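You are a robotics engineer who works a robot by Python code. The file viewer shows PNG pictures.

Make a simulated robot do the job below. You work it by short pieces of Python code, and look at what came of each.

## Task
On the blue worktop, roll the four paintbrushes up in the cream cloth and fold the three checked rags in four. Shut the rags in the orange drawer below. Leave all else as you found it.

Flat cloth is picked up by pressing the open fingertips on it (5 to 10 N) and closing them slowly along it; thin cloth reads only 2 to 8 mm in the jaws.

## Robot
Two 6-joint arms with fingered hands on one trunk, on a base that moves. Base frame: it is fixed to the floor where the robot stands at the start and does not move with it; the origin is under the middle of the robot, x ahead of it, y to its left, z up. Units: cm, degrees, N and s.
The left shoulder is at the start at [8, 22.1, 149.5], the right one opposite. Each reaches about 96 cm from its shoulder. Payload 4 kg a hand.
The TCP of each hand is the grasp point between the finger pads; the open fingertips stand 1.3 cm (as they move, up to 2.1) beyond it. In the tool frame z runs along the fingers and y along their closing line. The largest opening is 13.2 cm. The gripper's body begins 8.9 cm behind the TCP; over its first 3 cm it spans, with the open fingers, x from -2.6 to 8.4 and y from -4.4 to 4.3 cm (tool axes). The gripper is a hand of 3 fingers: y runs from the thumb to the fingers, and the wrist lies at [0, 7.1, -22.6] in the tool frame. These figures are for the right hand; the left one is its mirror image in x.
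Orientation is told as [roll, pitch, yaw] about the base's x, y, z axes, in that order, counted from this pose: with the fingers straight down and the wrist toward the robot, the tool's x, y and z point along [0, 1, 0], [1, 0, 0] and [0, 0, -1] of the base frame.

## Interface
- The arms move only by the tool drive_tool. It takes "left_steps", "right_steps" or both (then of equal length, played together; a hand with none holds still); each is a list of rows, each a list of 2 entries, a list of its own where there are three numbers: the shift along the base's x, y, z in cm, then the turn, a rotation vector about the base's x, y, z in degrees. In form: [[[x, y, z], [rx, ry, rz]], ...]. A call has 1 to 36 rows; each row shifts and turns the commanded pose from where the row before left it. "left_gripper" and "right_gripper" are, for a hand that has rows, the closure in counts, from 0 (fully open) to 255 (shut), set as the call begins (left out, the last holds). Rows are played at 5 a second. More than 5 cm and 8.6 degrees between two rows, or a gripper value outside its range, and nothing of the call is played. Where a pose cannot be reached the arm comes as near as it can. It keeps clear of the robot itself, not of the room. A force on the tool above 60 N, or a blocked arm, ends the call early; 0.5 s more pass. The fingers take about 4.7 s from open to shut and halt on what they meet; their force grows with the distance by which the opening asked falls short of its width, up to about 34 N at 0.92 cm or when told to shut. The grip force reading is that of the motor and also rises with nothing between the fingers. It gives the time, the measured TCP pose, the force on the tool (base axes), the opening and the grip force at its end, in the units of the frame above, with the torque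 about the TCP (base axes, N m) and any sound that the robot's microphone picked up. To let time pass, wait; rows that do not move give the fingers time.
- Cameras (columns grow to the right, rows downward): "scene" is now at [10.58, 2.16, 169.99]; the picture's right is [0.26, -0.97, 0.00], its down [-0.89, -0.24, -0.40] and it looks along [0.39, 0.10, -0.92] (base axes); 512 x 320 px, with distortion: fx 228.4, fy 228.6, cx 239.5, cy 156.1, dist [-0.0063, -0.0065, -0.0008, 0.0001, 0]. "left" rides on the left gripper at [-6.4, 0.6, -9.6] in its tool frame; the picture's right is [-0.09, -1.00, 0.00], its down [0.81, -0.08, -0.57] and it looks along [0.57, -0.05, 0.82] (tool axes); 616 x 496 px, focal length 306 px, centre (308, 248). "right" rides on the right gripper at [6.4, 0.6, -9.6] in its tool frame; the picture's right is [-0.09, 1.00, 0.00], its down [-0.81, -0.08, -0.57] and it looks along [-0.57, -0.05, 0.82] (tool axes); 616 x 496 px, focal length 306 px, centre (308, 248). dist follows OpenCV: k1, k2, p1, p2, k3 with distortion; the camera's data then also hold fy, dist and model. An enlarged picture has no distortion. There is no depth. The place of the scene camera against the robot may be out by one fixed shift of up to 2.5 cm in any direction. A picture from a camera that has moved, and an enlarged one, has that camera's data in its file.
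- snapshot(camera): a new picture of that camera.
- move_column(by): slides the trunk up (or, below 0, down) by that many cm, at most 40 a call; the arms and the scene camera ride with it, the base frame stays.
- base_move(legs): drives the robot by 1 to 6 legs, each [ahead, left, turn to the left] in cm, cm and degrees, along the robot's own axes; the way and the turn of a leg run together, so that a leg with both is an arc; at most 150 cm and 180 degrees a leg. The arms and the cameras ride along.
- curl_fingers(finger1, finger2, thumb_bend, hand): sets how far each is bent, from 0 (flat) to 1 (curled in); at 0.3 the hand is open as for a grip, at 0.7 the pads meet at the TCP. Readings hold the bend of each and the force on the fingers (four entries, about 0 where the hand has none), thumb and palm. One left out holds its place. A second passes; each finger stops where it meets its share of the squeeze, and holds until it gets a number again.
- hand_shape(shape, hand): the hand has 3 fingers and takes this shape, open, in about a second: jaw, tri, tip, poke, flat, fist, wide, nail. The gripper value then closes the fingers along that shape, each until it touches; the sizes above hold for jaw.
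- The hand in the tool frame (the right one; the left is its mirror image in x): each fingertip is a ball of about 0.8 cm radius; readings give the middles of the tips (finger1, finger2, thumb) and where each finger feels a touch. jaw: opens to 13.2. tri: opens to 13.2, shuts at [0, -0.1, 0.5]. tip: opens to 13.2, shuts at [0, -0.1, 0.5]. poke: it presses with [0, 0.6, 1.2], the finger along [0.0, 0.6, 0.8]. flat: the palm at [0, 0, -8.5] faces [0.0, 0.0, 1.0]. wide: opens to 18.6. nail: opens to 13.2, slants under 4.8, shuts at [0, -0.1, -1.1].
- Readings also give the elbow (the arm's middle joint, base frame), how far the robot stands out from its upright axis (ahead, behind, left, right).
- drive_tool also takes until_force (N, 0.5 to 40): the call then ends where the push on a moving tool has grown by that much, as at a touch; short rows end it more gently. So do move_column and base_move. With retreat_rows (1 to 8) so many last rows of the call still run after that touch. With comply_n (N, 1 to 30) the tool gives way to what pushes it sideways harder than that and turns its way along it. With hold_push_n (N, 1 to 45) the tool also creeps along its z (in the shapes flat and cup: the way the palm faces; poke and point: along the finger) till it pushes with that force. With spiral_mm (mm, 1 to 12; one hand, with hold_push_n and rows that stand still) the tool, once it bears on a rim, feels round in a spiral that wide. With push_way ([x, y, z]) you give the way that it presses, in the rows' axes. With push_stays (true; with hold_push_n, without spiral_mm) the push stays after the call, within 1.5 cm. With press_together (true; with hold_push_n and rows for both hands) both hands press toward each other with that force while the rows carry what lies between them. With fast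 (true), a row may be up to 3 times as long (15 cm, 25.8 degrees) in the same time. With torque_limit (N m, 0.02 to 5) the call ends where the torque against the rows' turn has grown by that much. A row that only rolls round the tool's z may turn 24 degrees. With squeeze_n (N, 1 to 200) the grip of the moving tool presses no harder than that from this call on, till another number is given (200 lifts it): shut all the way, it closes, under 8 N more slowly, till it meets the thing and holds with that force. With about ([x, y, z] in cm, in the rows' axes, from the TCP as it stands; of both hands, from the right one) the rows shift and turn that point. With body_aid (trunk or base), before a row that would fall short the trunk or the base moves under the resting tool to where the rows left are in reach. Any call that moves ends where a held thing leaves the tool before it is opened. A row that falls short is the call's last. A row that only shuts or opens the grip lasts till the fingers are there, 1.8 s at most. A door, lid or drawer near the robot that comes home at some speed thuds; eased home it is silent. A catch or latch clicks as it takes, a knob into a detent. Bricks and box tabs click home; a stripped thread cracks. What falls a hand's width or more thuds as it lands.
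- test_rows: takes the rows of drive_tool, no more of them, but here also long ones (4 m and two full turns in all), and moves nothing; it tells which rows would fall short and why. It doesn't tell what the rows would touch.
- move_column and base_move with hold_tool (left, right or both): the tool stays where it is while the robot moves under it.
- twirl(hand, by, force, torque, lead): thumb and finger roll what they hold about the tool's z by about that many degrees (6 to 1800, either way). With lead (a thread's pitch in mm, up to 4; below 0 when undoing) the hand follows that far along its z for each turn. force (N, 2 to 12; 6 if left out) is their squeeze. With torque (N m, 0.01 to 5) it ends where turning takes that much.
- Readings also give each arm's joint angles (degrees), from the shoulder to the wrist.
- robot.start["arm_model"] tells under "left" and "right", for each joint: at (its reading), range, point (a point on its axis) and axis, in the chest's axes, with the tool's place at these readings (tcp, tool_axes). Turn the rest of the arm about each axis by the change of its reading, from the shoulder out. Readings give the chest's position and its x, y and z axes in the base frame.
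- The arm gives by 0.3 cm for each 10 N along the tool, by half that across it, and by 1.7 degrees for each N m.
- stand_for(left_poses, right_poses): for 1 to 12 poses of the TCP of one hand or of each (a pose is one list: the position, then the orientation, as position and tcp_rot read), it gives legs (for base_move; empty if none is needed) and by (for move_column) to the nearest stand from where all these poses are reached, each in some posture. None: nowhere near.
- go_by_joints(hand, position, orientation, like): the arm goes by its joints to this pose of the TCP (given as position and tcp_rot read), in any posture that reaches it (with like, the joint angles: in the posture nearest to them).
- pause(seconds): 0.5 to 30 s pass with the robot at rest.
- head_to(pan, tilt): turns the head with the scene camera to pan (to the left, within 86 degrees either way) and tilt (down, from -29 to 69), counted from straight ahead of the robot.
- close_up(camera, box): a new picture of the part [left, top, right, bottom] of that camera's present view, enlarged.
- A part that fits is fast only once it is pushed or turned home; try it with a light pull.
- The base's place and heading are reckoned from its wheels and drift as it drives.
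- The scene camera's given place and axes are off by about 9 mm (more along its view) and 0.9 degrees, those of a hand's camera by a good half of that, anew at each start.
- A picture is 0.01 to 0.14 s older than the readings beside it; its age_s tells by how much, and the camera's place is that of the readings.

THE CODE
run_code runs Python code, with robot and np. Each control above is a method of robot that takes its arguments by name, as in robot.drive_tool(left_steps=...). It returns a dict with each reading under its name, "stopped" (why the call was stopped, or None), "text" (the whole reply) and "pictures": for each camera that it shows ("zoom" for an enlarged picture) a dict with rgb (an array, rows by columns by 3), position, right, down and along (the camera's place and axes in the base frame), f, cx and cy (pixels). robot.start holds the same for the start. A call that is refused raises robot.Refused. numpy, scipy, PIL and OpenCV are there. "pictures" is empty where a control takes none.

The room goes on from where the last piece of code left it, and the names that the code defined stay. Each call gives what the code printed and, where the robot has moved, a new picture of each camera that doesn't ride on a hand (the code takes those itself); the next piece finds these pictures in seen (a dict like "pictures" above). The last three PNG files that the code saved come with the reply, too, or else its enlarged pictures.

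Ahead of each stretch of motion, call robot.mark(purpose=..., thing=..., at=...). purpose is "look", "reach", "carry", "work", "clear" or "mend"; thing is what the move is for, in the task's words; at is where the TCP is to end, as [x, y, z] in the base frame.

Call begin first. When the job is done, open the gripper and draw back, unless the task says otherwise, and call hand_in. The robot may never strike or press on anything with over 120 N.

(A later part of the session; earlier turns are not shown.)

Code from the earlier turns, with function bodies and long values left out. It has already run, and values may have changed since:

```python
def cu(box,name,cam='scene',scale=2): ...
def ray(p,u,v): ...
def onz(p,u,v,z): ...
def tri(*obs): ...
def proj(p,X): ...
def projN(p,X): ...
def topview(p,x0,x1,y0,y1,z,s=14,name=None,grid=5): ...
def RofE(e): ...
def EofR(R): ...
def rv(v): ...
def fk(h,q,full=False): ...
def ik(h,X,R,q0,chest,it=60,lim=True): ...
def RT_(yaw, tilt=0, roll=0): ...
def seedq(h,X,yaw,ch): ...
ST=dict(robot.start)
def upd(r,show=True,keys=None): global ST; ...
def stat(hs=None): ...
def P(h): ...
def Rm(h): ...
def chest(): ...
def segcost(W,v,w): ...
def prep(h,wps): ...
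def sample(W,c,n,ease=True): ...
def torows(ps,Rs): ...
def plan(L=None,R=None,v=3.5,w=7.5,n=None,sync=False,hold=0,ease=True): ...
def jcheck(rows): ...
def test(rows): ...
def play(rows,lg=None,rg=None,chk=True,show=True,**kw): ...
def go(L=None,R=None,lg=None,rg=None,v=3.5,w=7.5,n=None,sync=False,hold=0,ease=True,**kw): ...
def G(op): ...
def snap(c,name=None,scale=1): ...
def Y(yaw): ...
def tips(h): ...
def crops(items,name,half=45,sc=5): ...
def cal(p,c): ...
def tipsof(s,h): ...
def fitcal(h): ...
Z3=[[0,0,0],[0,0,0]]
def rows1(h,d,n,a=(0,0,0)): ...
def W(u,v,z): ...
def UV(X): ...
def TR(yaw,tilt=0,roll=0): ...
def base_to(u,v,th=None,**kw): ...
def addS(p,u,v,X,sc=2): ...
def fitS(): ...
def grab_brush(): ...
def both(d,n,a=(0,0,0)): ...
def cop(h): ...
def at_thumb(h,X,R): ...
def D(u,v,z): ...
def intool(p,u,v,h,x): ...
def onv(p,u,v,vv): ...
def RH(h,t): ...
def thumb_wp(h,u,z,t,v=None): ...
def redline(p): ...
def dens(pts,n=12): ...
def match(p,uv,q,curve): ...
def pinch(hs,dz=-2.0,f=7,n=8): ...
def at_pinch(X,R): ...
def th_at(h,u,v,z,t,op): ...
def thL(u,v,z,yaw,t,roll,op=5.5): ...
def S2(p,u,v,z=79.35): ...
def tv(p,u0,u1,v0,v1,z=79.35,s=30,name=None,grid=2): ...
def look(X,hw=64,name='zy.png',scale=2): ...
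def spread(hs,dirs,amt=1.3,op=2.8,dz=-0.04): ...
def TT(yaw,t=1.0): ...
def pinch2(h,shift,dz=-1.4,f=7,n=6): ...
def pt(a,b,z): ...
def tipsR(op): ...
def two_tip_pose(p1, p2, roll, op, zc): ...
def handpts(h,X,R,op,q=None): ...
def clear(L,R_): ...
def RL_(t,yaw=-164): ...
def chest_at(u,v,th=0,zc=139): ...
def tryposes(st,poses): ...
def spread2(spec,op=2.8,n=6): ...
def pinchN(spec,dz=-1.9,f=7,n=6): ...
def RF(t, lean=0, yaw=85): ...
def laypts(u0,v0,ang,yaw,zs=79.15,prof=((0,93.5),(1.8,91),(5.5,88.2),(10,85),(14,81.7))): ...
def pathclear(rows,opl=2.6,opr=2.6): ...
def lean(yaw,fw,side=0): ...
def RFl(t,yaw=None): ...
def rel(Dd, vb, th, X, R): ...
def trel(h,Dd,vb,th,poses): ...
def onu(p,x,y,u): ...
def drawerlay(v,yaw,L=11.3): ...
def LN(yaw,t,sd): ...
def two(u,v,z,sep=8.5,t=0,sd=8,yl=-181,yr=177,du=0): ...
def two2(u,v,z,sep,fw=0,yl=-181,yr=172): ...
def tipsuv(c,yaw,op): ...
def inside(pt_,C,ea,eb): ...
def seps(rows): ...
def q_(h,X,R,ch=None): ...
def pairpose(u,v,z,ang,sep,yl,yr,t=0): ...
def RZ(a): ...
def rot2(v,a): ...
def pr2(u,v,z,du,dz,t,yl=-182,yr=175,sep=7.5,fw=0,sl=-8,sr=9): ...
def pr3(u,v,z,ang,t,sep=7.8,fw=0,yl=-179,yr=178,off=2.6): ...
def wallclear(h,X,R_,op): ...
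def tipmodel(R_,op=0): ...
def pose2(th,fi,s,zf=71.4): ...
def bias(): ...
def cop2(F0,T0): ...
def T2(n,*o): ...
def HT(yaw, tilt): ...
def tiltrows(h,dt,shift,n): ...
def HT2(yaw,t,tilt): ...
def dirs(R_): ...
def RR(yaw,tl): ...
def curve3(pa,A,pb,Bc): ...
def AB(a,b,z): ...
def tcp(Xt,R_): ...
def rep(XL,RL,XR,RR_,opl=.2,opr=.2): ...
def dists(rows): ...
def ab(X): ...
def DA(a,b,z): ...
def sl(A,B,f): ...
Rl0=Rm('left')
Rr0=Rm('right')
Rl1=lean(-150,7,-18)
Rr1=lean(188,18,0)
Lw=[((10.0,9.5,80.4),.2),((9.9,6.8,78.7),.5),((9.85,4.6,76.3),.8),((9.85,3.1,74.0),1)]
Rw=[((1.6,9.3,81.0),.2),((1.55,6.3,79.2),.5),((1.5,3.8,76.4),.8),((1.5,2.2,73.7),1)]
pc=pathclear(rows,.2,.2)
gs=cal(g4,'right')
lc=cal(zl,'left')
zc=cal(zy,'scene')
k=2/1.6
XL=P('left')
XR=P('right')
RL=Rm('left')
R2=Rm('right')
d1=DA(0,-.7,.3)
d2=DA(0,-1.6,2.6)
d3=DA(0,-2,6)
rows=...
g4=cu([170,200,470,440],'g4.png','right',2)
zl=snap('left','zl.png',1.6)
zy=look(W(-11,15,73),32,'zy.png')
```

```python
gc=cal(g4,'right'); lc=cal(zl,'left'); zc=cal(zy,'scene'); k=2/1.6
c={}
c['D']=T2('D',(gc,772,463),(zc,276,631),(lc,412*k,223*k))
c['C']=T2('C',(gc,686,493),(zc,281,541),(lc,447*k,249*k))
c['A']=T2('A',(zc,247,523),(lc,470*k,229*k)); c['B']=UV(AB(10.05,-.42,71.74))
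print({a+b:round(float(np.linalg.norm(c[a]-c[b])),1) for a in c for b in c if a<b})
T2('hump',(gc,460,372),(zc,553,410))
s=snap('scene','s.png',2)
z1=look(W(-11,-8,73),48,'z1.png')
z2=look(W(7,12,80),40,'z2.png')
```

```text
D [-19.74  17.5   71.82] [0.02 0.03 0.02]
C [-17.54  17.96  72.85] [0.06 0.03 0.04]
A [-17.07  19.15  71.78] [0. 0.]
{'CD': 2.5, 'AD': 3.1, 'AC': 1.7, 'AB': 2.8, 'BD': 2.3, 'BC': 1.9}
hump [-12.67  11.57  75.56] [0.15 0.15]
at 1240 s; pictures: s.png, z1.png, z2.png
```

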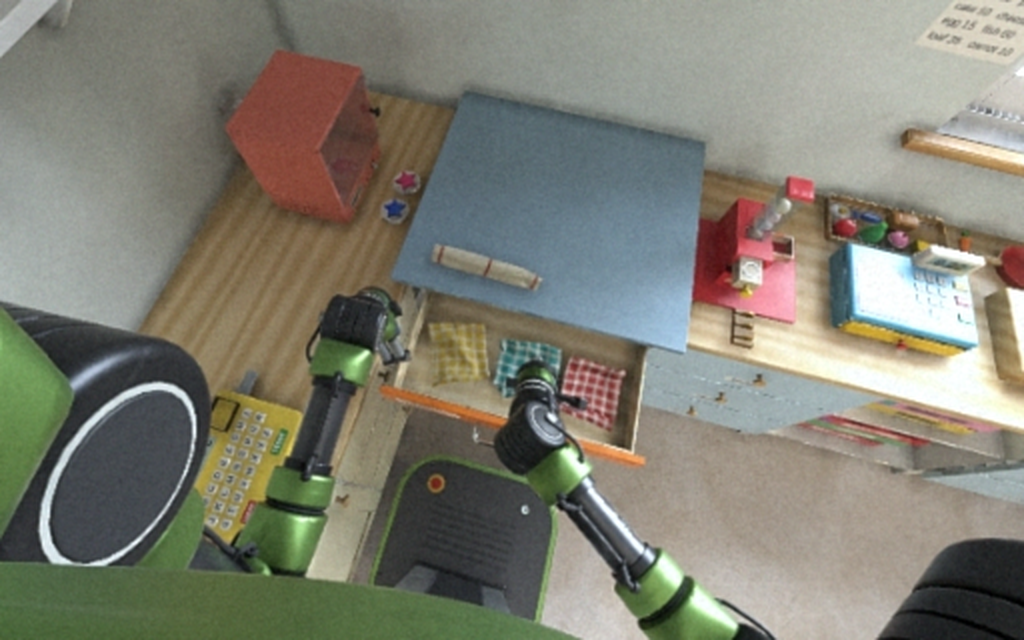

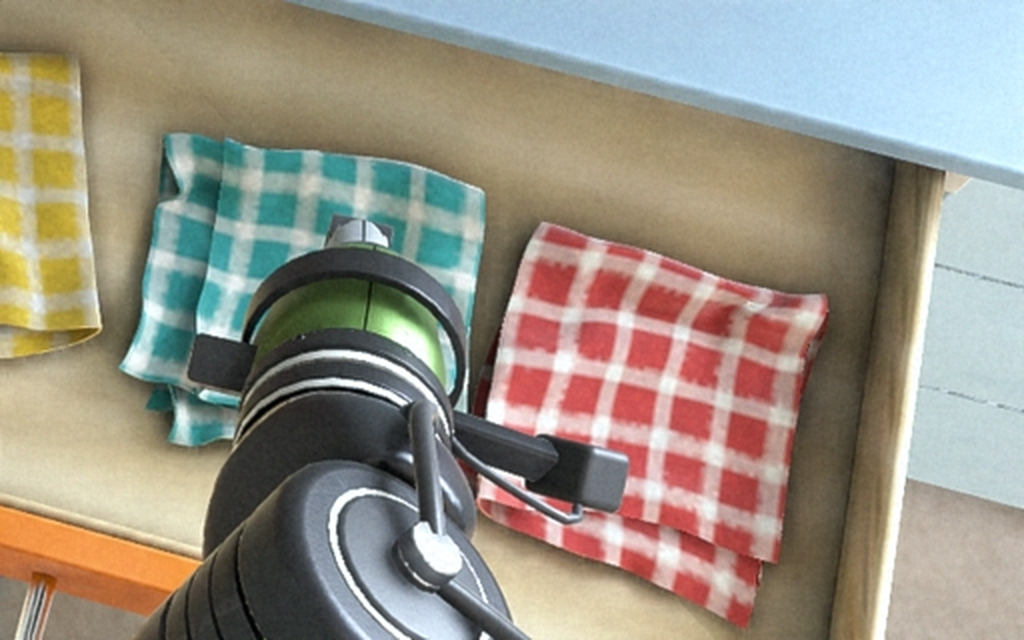

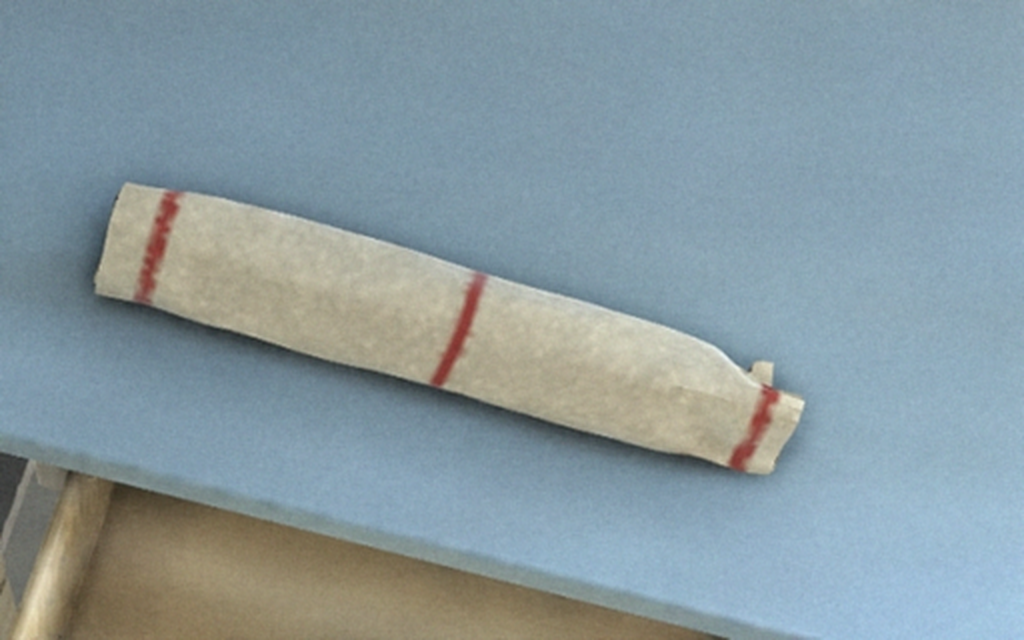

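```python
T2('h1',(gc,478,308),(zc,553,405)); T2('h2',(gc,460,372),(zc,472,400)); T2('h3',(gc,553,293),(zc,555,493)); T2('h4',(gc,395,370),(zc,465,320))
zh=look(W(-27,0,74),32,'zh.png'); zl2=cu([60,150,200,260],'zl.png','left',1.5)
Rg=lean(180,40); bar=W(-28.0,-.8,74.15); Xg=bar+.3*Rg[:,2]
rows=plan(R=[(W(-27,-1.2,84),lean(180,20)),(W(-29.6,-.8,78.5),lean(180,25)),(W(-28.9,-.8,74.9),lean(180,35)),(Xg,Rg),(Xg+D(24.3,0,0),Rg)],v=2.5)
jcheck(rows); print(test(rows))
```

```text
h1 [-12.07  11.85  73.  ] [0.15 0.15]
h2 [-11.96  14.    73.07] [0.41 0.41]
h3 [-14.26  11.11  72.97] [0.04 0.04]
h4 [-9.67 14.92 72.37] [0.3 0.3]
  jc right 20 min [-100.  -26.    0.   52. -113.  -91. -112.] max [-44.   1.   0. 112. -48. -48. -48.] minabsJ6 48.0 err 0.0
True
at 1240 s; pictures: scene, zh.png, zl.png
```

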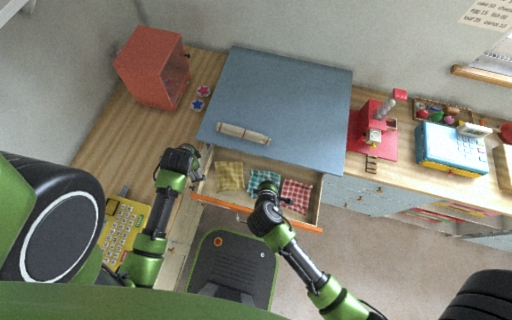

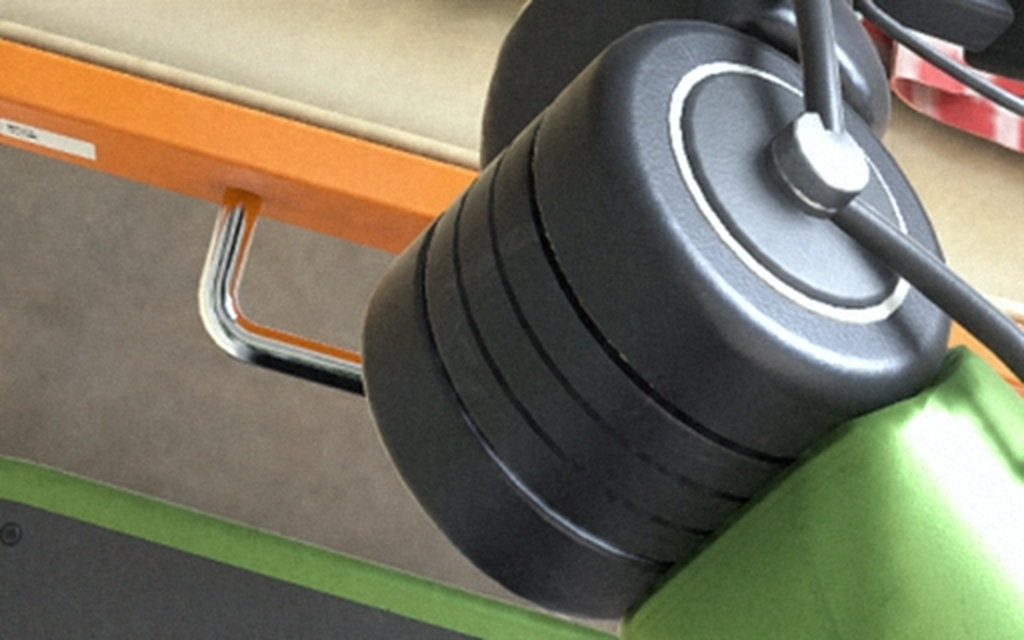

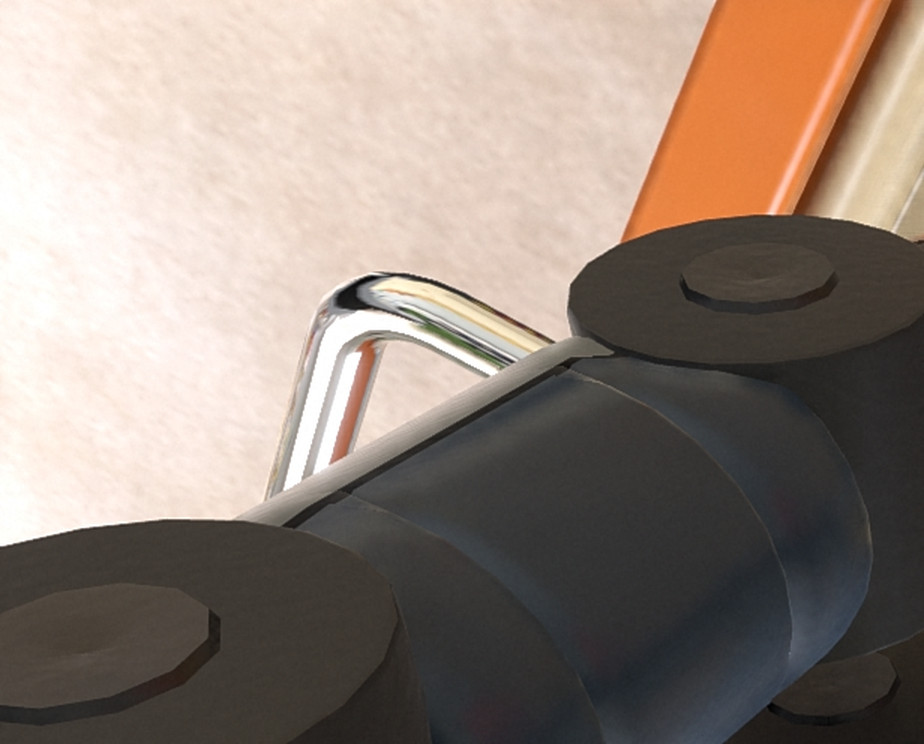

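```python
robot.mark(purpose='reach',thing='orange drawer',at=Xg.tolist())
go(R=[(W(-27,-1.2,84),lean(180,20)),(W(-29.6,-.8,78.5),lean(180,25))],rg=G(2.7),v=2.8)
gr=snap('right','g4.png',2)
z1=look(W(-13,0,73),64,'z1.png')
```

```text
t1242.1 R p[12.8, 26.61, 78.54] r[-0.4, 24.8, 174.4] F[-0.4, 0.8, 0.0] op2.67 gf0.0 ff[0.1, 0.0, 0.0, 0.1, 0.0, 0.1] q[-94, -22, 0, 91, -65, -84, -69]
  > right joints allow a turn about the tool's z of: [260.0, -70.0]
at 1242 s; pictures: scene, g4.png, z1.png
```

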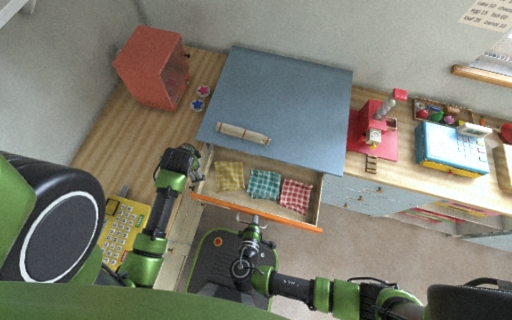

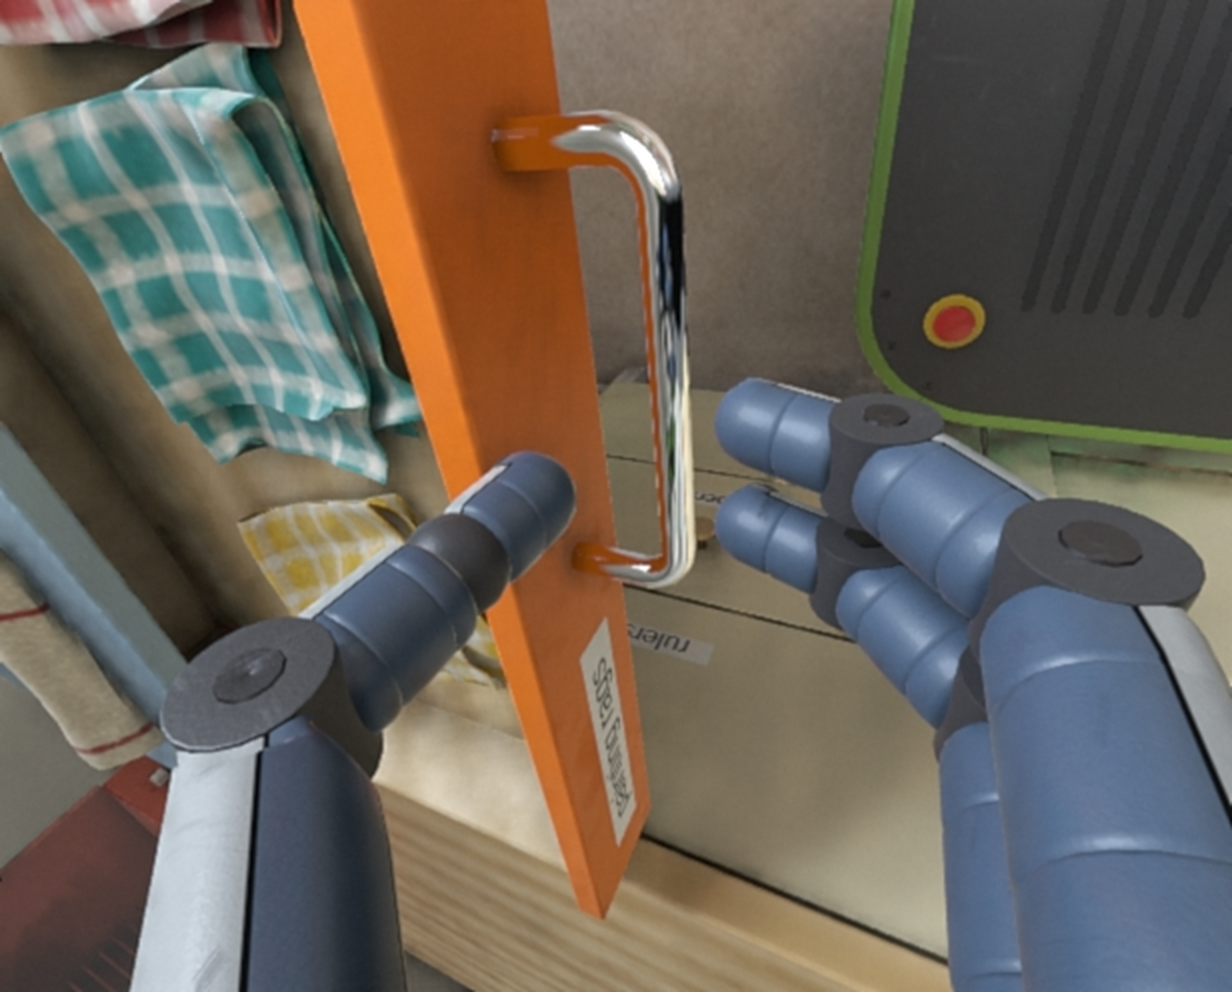

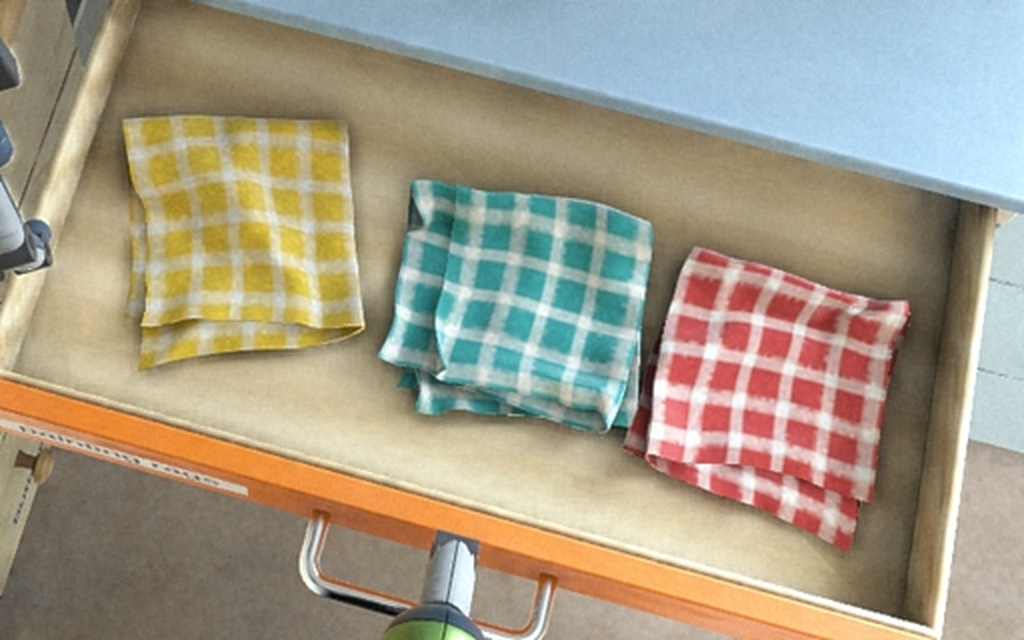

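```python
gs=cal(gr,'right'); zc=cal(z1,'scene')
b1=T2('barL',(gs,676,568),(zc,313,583)); b2=T2('barR',(gs,648,150),(zc,533,635))
print([UV(onz(gs,x/2,y/2,74.15)) for x,y in ((666,300),(672,400),(678,500))])
T2('footL',(gs,583,556),(zc,320,516)); T2('footR',(gs,505,145),(zc,547,580))
```

```text
barL [-28.31   5.25  74.09] [0.09 0.09]
barR [-28.01  -6.04  74.13] [0.12 0.12]
[array([-28.33,  -2.99,  74.15]), array([-28.36,  -0.5 ,  74.15]), array([-28.4 ,   2.58,  74.15])]
footL [-24.97   5.79  74.  ] [0.07 0.07]
footR [-25.18  -6.21  74.7 ] [0.03 0.03]
at 1242 s; pictures: none, as the robot has not moved
```

```python
bar=W(-28.35,-.8,74.12); Xg=bar+.3*Rg[:,2]
r=go(R=[(W(-29.25,-.8,74.9),lean(180,35)),(Xg,Rg)],v=1.4,w=5,until_force=8)
if not r['stopped']:
    play({'right':[Z3]*4},rg=255,squeeze_n=20,chk=False)
    robot.mark(purpose='work',thing='orange drawer',at=(Xg+D(24.45,0,0)).tolist())
    rows=plan(R=[(Xg+D(22.3,0,0),Rg)],v=1.3)
    r=play(rows,until_force=20,comply_n=6)
    print(UV(P('right')),r['text'][-300:])
```

```text
t1244.7 R p[14.21, 26.47, 73.89] r[0.0, 40.1, 174.3] F[-1.4, 1.7, 0.0] op2.67 gf0.1 ff[0.0, 0.0, 0.0, 0.1, 0.1, 0.1] q[-101, -12, 0, 65, -75, -93, -51]
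  > right joints allow a turn about the tool's z of: [240.0, -90.0]
t1246.8 R p[14.39, 26.34, 73.48] r[0.2, 40.1, 174.4] F[0.9, 3.3, -7.2] op0.34 gf20.1 ff[8.6, 8.4, 0.0, 0.1, 8.0, 0.0] q[-101, -12, 0, 63, -75, -92, -50]
  > right joints allow a turn about the tool's z of: [240.0, -90.0]
t1248.2 R p[15.83, 26.27, 73.36] r[0.0, 39.7, 174.2] F[1.4, 2.0, -1.4] op0.07 gf19.2 ff[8.3, 0.0, 0.0, 0.1, 0.0, 0.0] q[-97, -12, 0, 64, -78, -89, -51]
STOPPED: stopped in row 3 (right hand): the held thing left the tool; the commanded pose is now the measured one
  > right joints allow a turn about the tool's z of: [240.0, -90.0]
  > stopped in row 3 (right hand): the held thing left the tool; the commanded pose is now the measured one
[-26.54  -0.84  73.36] 
stands out: [41.0, 29.0, 33.0, 34.0]
chest position: [-9.22, 30.82, 147.94]
chest axes: [[0.9952, -0.0983, -0.0013], [0.0983, 0.9952, -0.0003], [0.0014, 0.0002, 1.0]]
head pan, tilt: [15.0, 66.3]
stopped in row 3 (right hand): the held thing left the tool; the commanded pose is now the measured one
at 1248 s; pictures: scene
```

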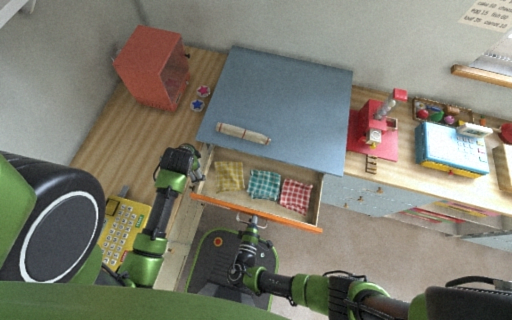

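```python
gr=snap('right','g4.png',2)
z1=look(W(-24,0,74),40,'z1.png')
print([UV(t) for t in tips('right')],ST['right_force'],ST['right_touch'])
```

```text
[array([-26.72,  -2.03,  72.73]), array([-26.7 ,   0.34,  72.75]), array([-26.82,  -0.87,  73.41])] [1.4, 2.0, -1.4] [[0.89, 0.77, -0.39], None, None]
at 1248 s; pictures: g4.png, z1.png
```

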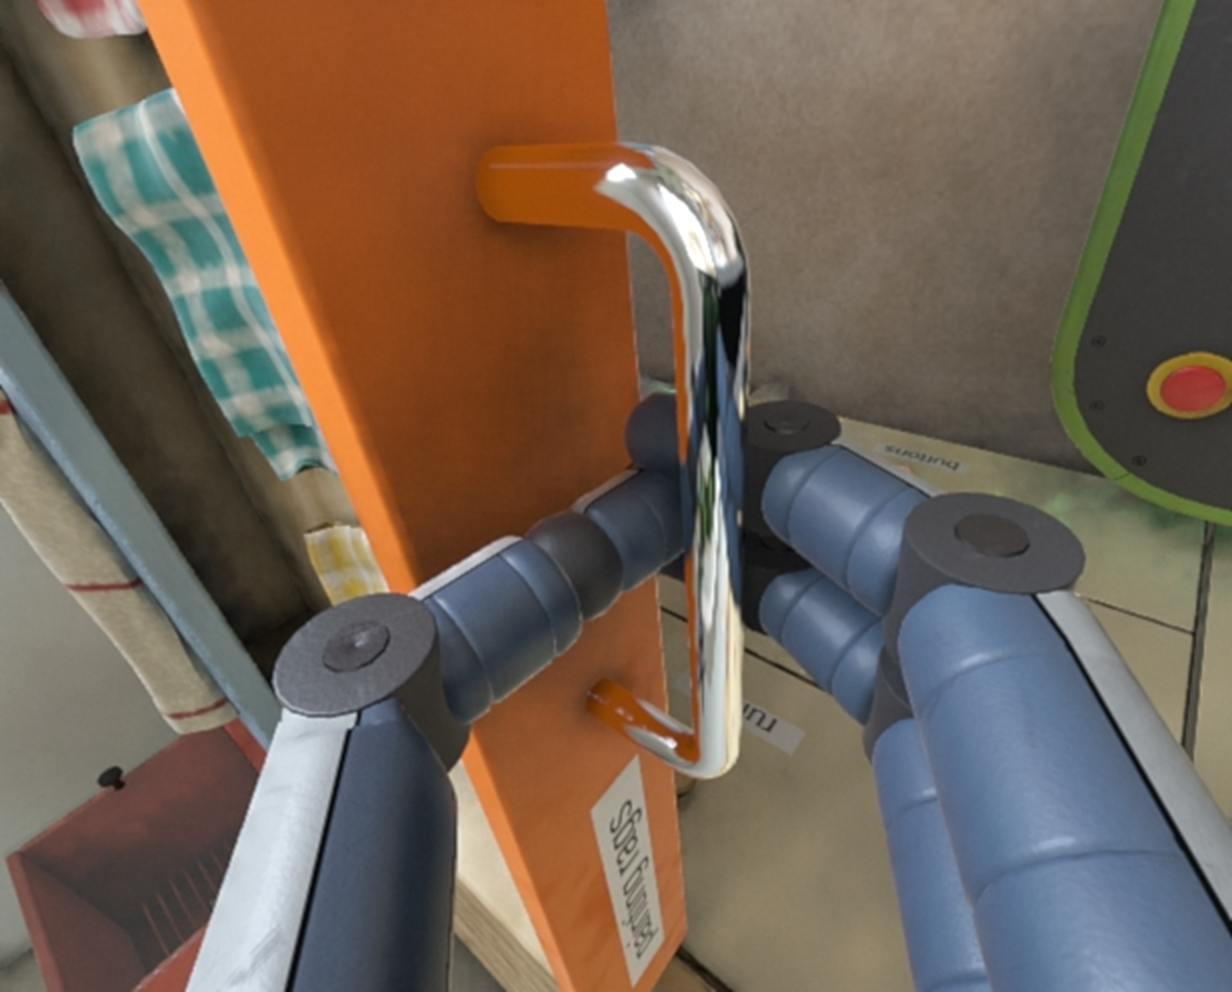

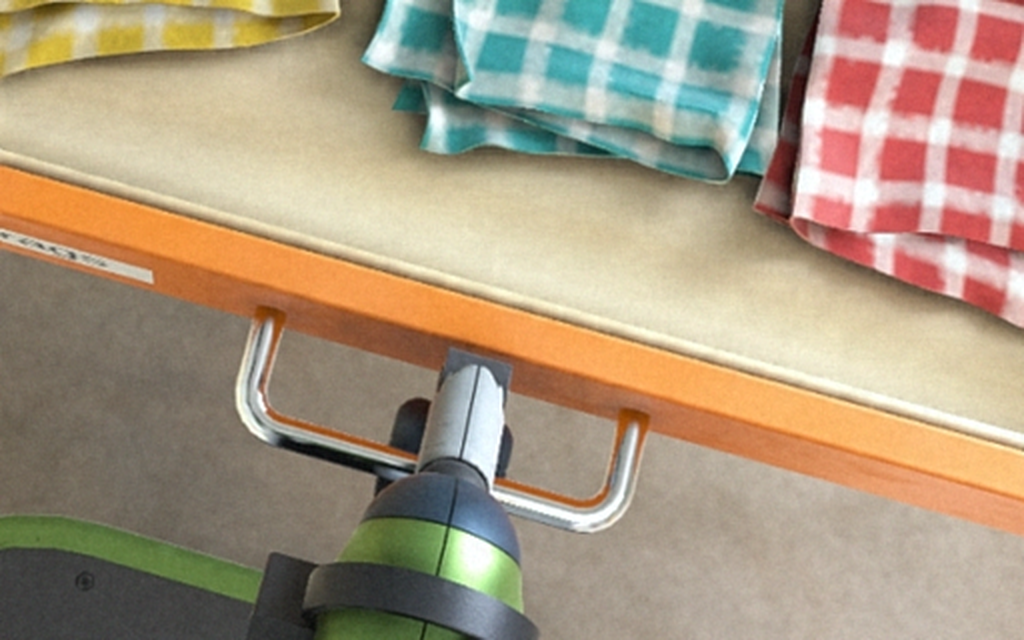

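```python
R55=lean(180,55)
robot.mark(purpose='work',thing='orange drawer',at=W(-2.1,-.8,73.25).tolist())
rows=plan(R=[(W(-23.5,-.83,73.25),lean(180,47)),(W(-19.5,-.82,73.22),R55),(W(-14,-.8,73.22),R55)],v=1.1,w=2.2)
jcheck(rows)
r=play(rows,until_force=14)
print(UV(P('right')),ST['right_touch'])
gr=snap('right','g4.png',1.6)
```

```text
jc right 14 min [ -96.  -12.    0.   33. -110.  -90.  -50.] max [-69.   2.   0.  62. -79. -82. -33.] minabsJ6 82.0 err 0.0
t1253.9 R p[27.95, 25.23, 73.5] r[-0.1, 54.9, 174.6] F[-6.9, 3.3, -0.5] op0.0 gf5.9 ff[0.1, 0.0, 0.0, 0.0, 6.9, 0.1] q[-70, 0, 0, 36, -109, -82, -34]
  > right joints allow a turn about the tool's z of: [250.0, -90.0]
[-14.37  -0.7   73.5 ] [None, None, [0.06, -0.03, 0.36]]
at 1254 s; pictures: scene, g4.png
```

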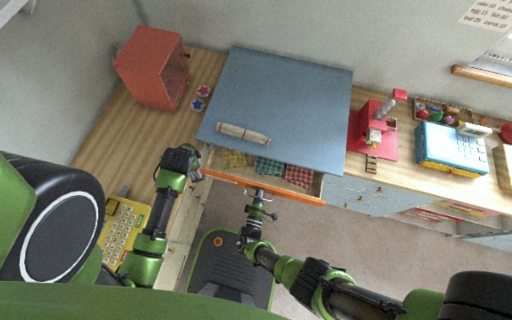

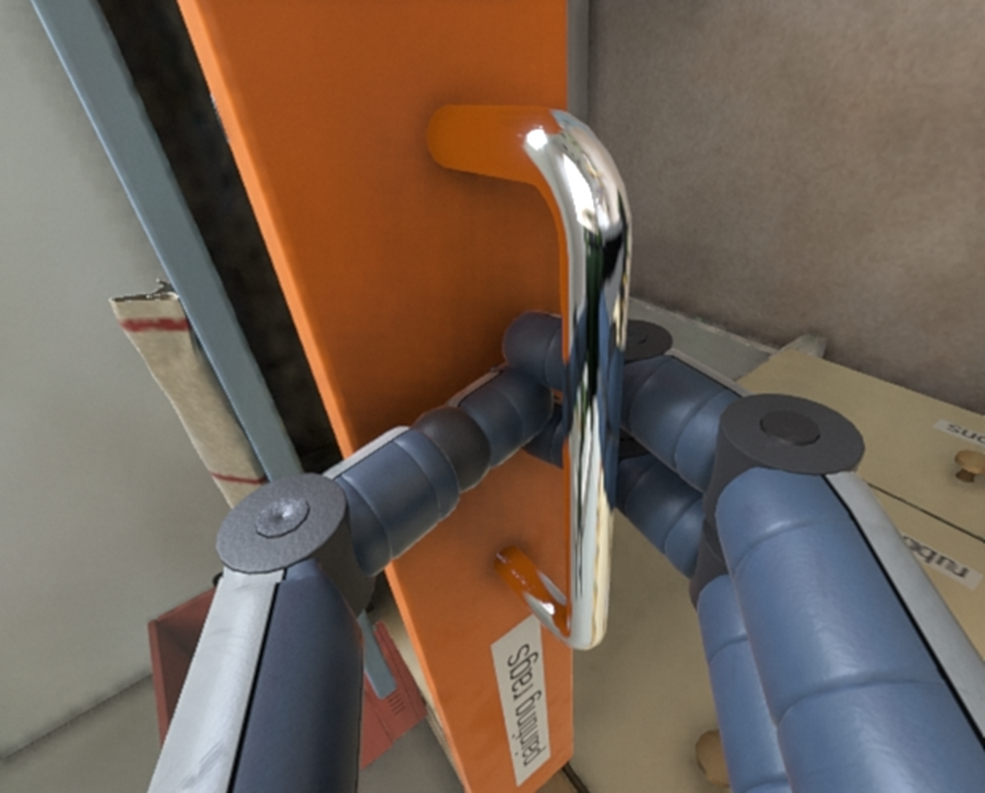

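```python
z1=look(W(-6,0,74),64,'z1.png')
rows=plan(R=[(W(-1.4,-.8,73.3),R55)],v=1.1); jcheck(rows); print(test(rows))
cp,cR=chest(); print(q_('right',(-1.4,-.8,73.3),R55,(cp-np.array([0,0,7]),cR)),q_('right',(-14.3,-.8,73.3),R55,(cp-np.array([0,0,7]),cR)))
```

```text
jc right 14 min [ -69.    1.    0.   10. -134.  -81.  -34.] max [ -45.   18.    0.   35. -110.  -75.  -20.] minabsJ6 75.0 err 1.5
TEST: right hand would fall short: row 10, 12, 14 (row 10: the arm is stretched; short by 0.8 cm and 0.0 degrees; the last pose is in reach with the trunk moved by -10.0 cm; with body_aid the robot looks for a place from which the rows are in reach)
right fingertips at the last pose, as now bent (base frame): [[40.9, 22.6, 72.4], [41.1, 25.0, 72.4], [41.0, 23.8, 73.1]]
False
(array([ -45.,   -1.,    0.,   56., -124.,  -58.,  -42.]), 0.0) (array([ -70.,  -12.,    0.,   66., -106.,  -77.,  -52.]), 0.0)
at 1254 s; pictures: scene, z1.png
```

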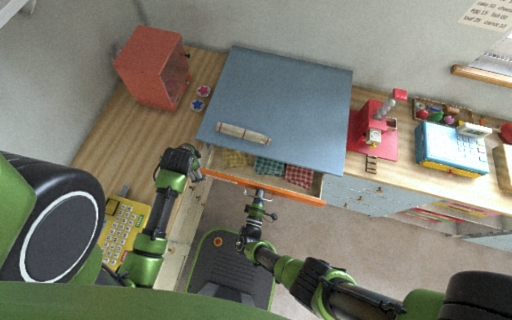

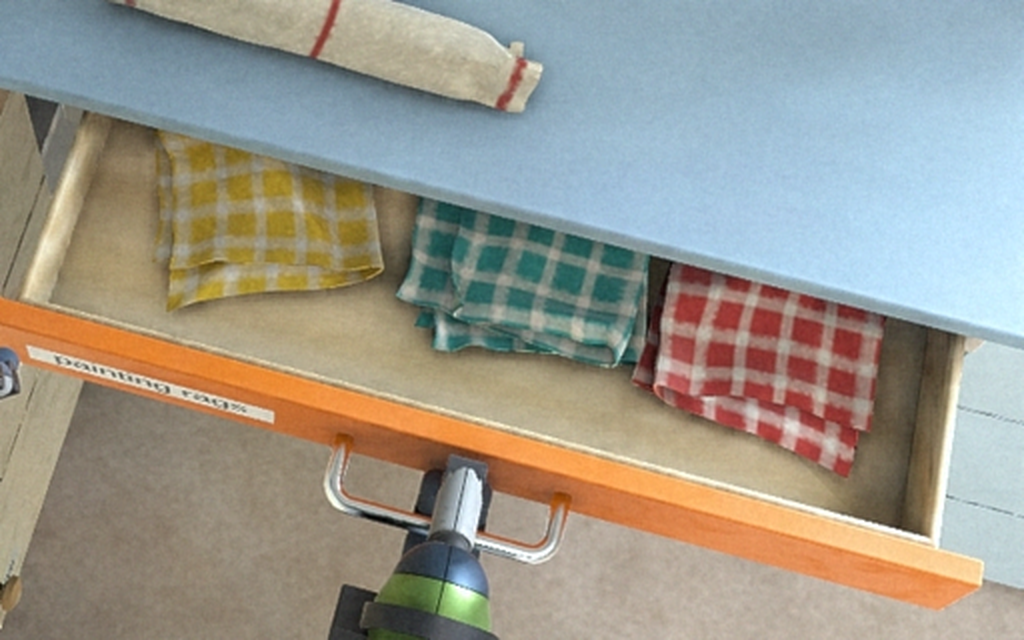

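```python
robot.mark(purpose='work',thing='orange drawer',at=W(-2.0,-.8,73.3).tolist())
r=robot.move_column(by=-8,hold_tool='both'); upd(r,True,['right']); print(r['stopped'])
r=go(R=[(W(-3.4,-.75,73.3),R55)],v=1.1,until_force=12)
print(UV(P('right')))
if not r['stopped']:
    r=play(rows1('right',D(3.0,0,0),12),until_force=9)
    print(UV(P('right')),[l for l in r['text'].split('\n') if 'sound' in l or 'heard' in l])
gr=snap('right','g4.png',1.6)
zl=snap('left','zl.png',1.6)
```

```text
t1255.6 R p[27.97, 25.22, 73.52] r[-0.1, 54.9, 174.5] F[-5.8, 3.4, -0.1] op0.0 gf4.9 ff[0.0, 0.1, 0.1, 0.0, 7.0, 0.1] q[-70, -14, 0, 70, -105, -76, -54]
None
t1260.5 R p[38.84, 24.12, 73.36] r[0.0, 55.0, 174.6] F[-6.2, 3.7, -0.1] op0.0 gf4.8 ff[0.0, 0.0, 0.0, 0.0, 7.4, 0.1] q[-48, -5, 0, 62, -121, -59, -46]
  > right joints allow a turn about the tool's z of: [270.0, -50.0]
[-3.43 -0.75 73.36]
t1263.5 R p[41.12, 23.9, 73.33] r[0.0, 55.0, 174.6] F[-6.2, 3.2, 0.9] op0.0 gf5.3 ff[0.1, 0.0, 0.0, 0.0, 7.7, 0.1] q[-45, -3, 0, 60, -124, -57, -44]
STOPPED: stopped in row 12 (right hand): the force on the tool changed by as much as was asked; the commanded pose now lies on the row's line, as far along as the tool got
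  > right joints allow a turn about the tool's z of: [270.0, -40.0]
  > heard: thud
  > stopped in row 12 (right hand): the force on the tool changed by as much as was asked; the commanded pose now lies on the row's line, as far along as the tool got
[-1.14 -0.75 73.33] ['heard: thud']
at 1263 s; pictures: scene, g4.png, zl.png
```

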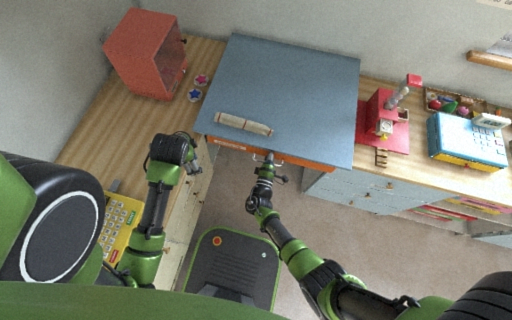

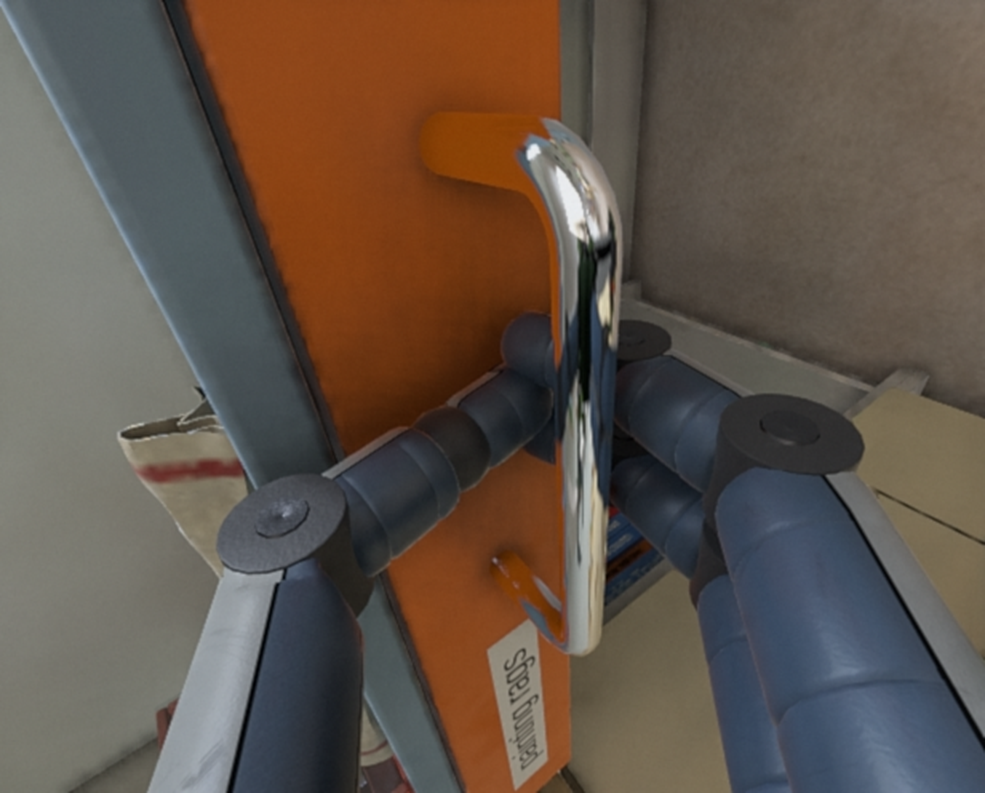

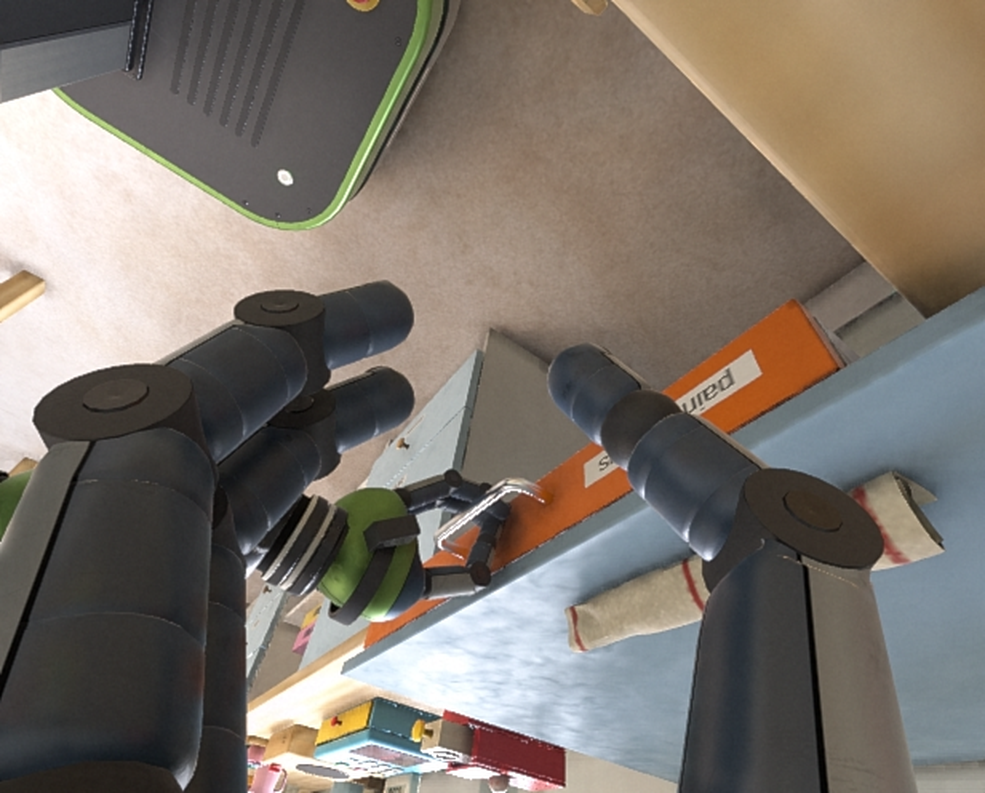

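```python
gs=cal(gr,'right'); lc=cal(zl,'left'); k=2/1.6
T2('barL',(gs,585*k,635*k),(lc,510*k,487*k)); T2('barR',(gs,578*k,165*k),(lc,443*k,540*k))
T2('footL',(gs,503*k,563*k),(lc,543*k,498*k))
print([UV(onz(gs,x/1.6,y/1.6,74.12)) for x,y in ((588,300),(586,450))],[UV(t) for t in tips('right')],ST['right_touch'])
z1=look(W(-2,0,75),64,'z1.png')
```

```text
barL [-3.77  4.87 73.98] [0.22 0.22]
barR [-3.27 -6.11 73.78] [0.17 0.17]
footL [-0.69  5.31 74.  ] [0.08 0.08]
[array([-4.08, -4.51, 74.12]), array([-4.11, -1.73, 74.12])] [array([-0.92, -1.95, 72.76]), array([-1.18,  0.46, 72.64]), array([-1.07, -0.72, 73.43])] [None, None, [0.0, -0.05, 0.4]]
at 1263 s; pictures: z1.png
```

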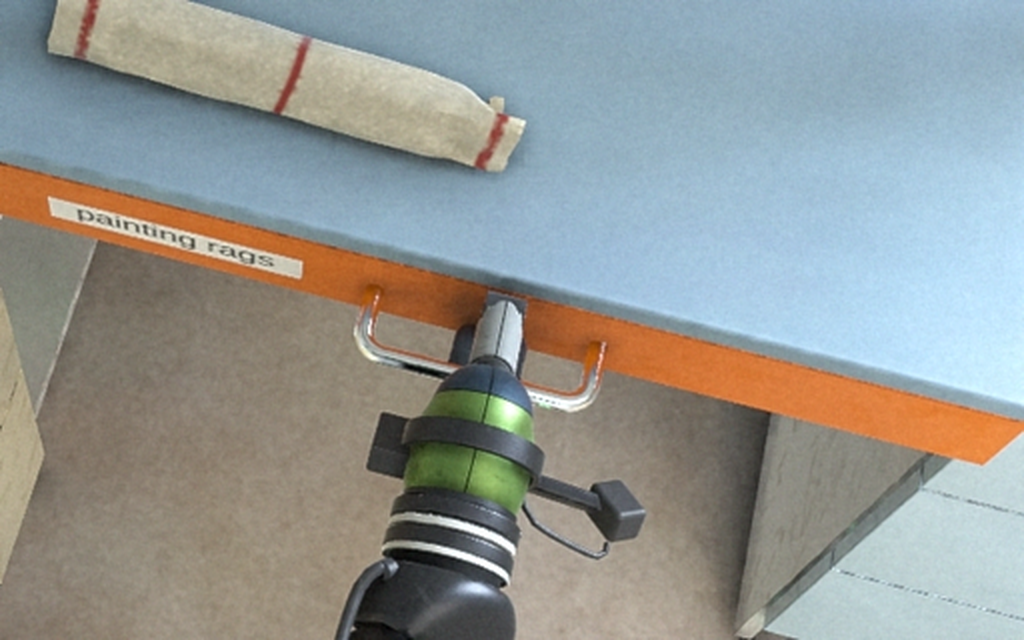

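```python
robot.mark(purpose='clear',thing='orange drawer',at=W(-20,-16,96).tolist())
play(rows1('right',D(-1.45,0,-.2),3),chk=False,show=False)
zt=Rm('right')[:,2]
play({'right':rows1('right',-.4*zt,4)['right']+[Z3]},rg=G(2.4),chk=False)
r=play(rows1('right',-4.5*zt,5),chk=False,until_force=5)
if not r['stopped']:
    rows=plan(R=[(W(-12,-4,81),lean(180,42)),(W(-20,-16,96),lean(170,15))],L=[(W(-21,21,98),lean(-150,8,-3))],v=3)
    jcheck(rows)
    play(rows,lg=0,rg=0)
s=snap('scene','s.png',2)
z1=look(W(0,3,77),72,'z1.png')
```

```text
> right joints allow a turn about the tool's z of: [270.0, -50.0]
t1266.0 R p[39.53, 24.04, 73.22] r[0.0, 54.8, 174.6] F[-1.7, 2.8, 0.0] op2.38 gf0.1 ff[0.0, 0.0, 0.0, 0.1, 0.0, 0.0] q[-47, -4, 0, 62, -122, -58, -46]
  > right joints allow a turn about the tool's z of: [270.0, -50.0]
t1268.3 R p[35.79, 24.42, 75.82] r[-0.1, 54.8, 174.6] F[-1.8, 2.8, -0.9] op2.38 gf0.1 ff[0.0, 0.1, 0.1, 0.1, 0.1, 0.1] q[-53, -11, 0, 73, -114, -60, -54]
  > right joints allow a turn about the tool's z of: [270.0, -60.0]
  jc left 12 min [ -18.  -33.    0.  133.  -28.  -82. -150.] max [   3.  -26.    0.  152.   -9.  -73. -136.] minabsJ6 73.0 err 0.0
  jc right 12 min [ -55.  -38.    0.   77. -111.  -64. -139.] max [-28. -13.   0. 148. -32. -54. -58.] minabsJ6 54.0 err 0.0
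TEST: left hand would fall short: row 9, 10, 11, 12 (row 9: joint 3 at its end (1 is at the shoulder); short by 1.0 cm and 1.0 degrees; the last pose is in reach with the trunk moved by 5.0 cm; with body_aid the robot looks for a place from which the rows are in reach)
right hand would fall short: row 12 (row 12: joint 3 at its end (1 is at the shoulder); short by 0.7 cm and 1.0 degrees; the last pose is in reach with the trunk moved by 5.0 cm; with body_aid the robot looks for a place from which the rows are in reach)
left fingertips at the last pose, as now bent (base frame): [[20.8, 47.5, 97.1], [21.8, 45.4, 97.4], [25.8, 48.5, 97.8]]
right fingertips at the last pose, as now bent (base frame): [[18.9, 9.9, 94.9], [19.5, 12.2, 95.0], [23.0, 10.0, 96.1]]
Traceback (most recent call last):
  File "code471", line 9, in <module>
    play(rows,lg=0,rg=0)
    ~~~~^^^^^^^^^^^^^^^^
  File "code9", line 64, in play
    if chk and not test(part): raise RuntimeError('falls short')
                               ^^^^^^^^^^^^^^^^^^^^^^^^^^^^^^^^^
RuntimeError: falls short
at 1268 s; pictures: scene
```

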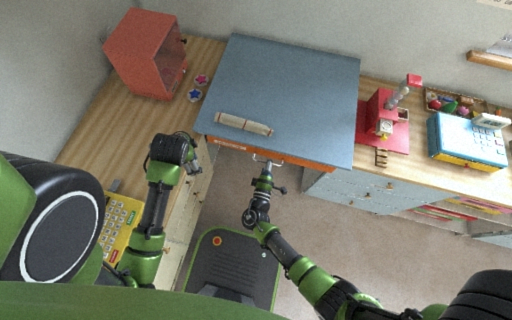

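```python
robot.mark(purpose='clear',thing='orange drawer',at=W(-21,-14,85).tolist())
rows=plan(R=[(W(-13,-4,79.5),lean(180,45)),(W(-21,-14,85),lean(170,20))],L=[(W(-21,19,88),lean(-155,5,-3))],v=1.6,n=19)
jcheck(rows); print(min(pathclear(rows,13,13)))
play(rows,lg=0,rg=0)
s=snap('scene','s.png',2)
z1=look(W(0,3,77),72,'z1.png')
z2=look(W(7,12,80),36,'z2.png')
```

```text
jc left 19 min [ -22.  -35.    0.  132.  -29.  -72. -150.] max [   3.  -25.    0.  136.   -9.  -68. -129.] minabsJ6 68.0 err 0.0
  jc right 19 min [ -59.  -41.    0.   74. -113.  -60. -107.] max [-42. -12.   0. 128. -54. -54. -55.] minabsJ6 54.0 err 0.0
14.5
t1273.0 L p[23.17, 45.43, 87.97] r[5.0, 3.3, -160.4] F[0.5, -0.5, 1.3] op13.08 gf0.1 ff[0.1, 0.0, 0.0, 0.0, 0.1, 0.1] q[-23, -35, 0, 136, -30, -69, -128]
t1273.0 R p[20.04, 12.56, 85.0] r[-3.2, 20.0, 163.8] F[-0.4, 1.0, -0.4] op13.09 gf0.0 ff[0.1, 0.0, 0.1, 0.0, 0.0, 0.0] q[-43, -41, 0, 128, -55, -55, -106]
  > left joints allow a turn about the tool's z of: [30.0, -60.0]
  > right joints allow a turn about the tool's z of: [90.0, -20.0]
at 1273 s; pictures: scene, s.png, z1.png, z2.png
```

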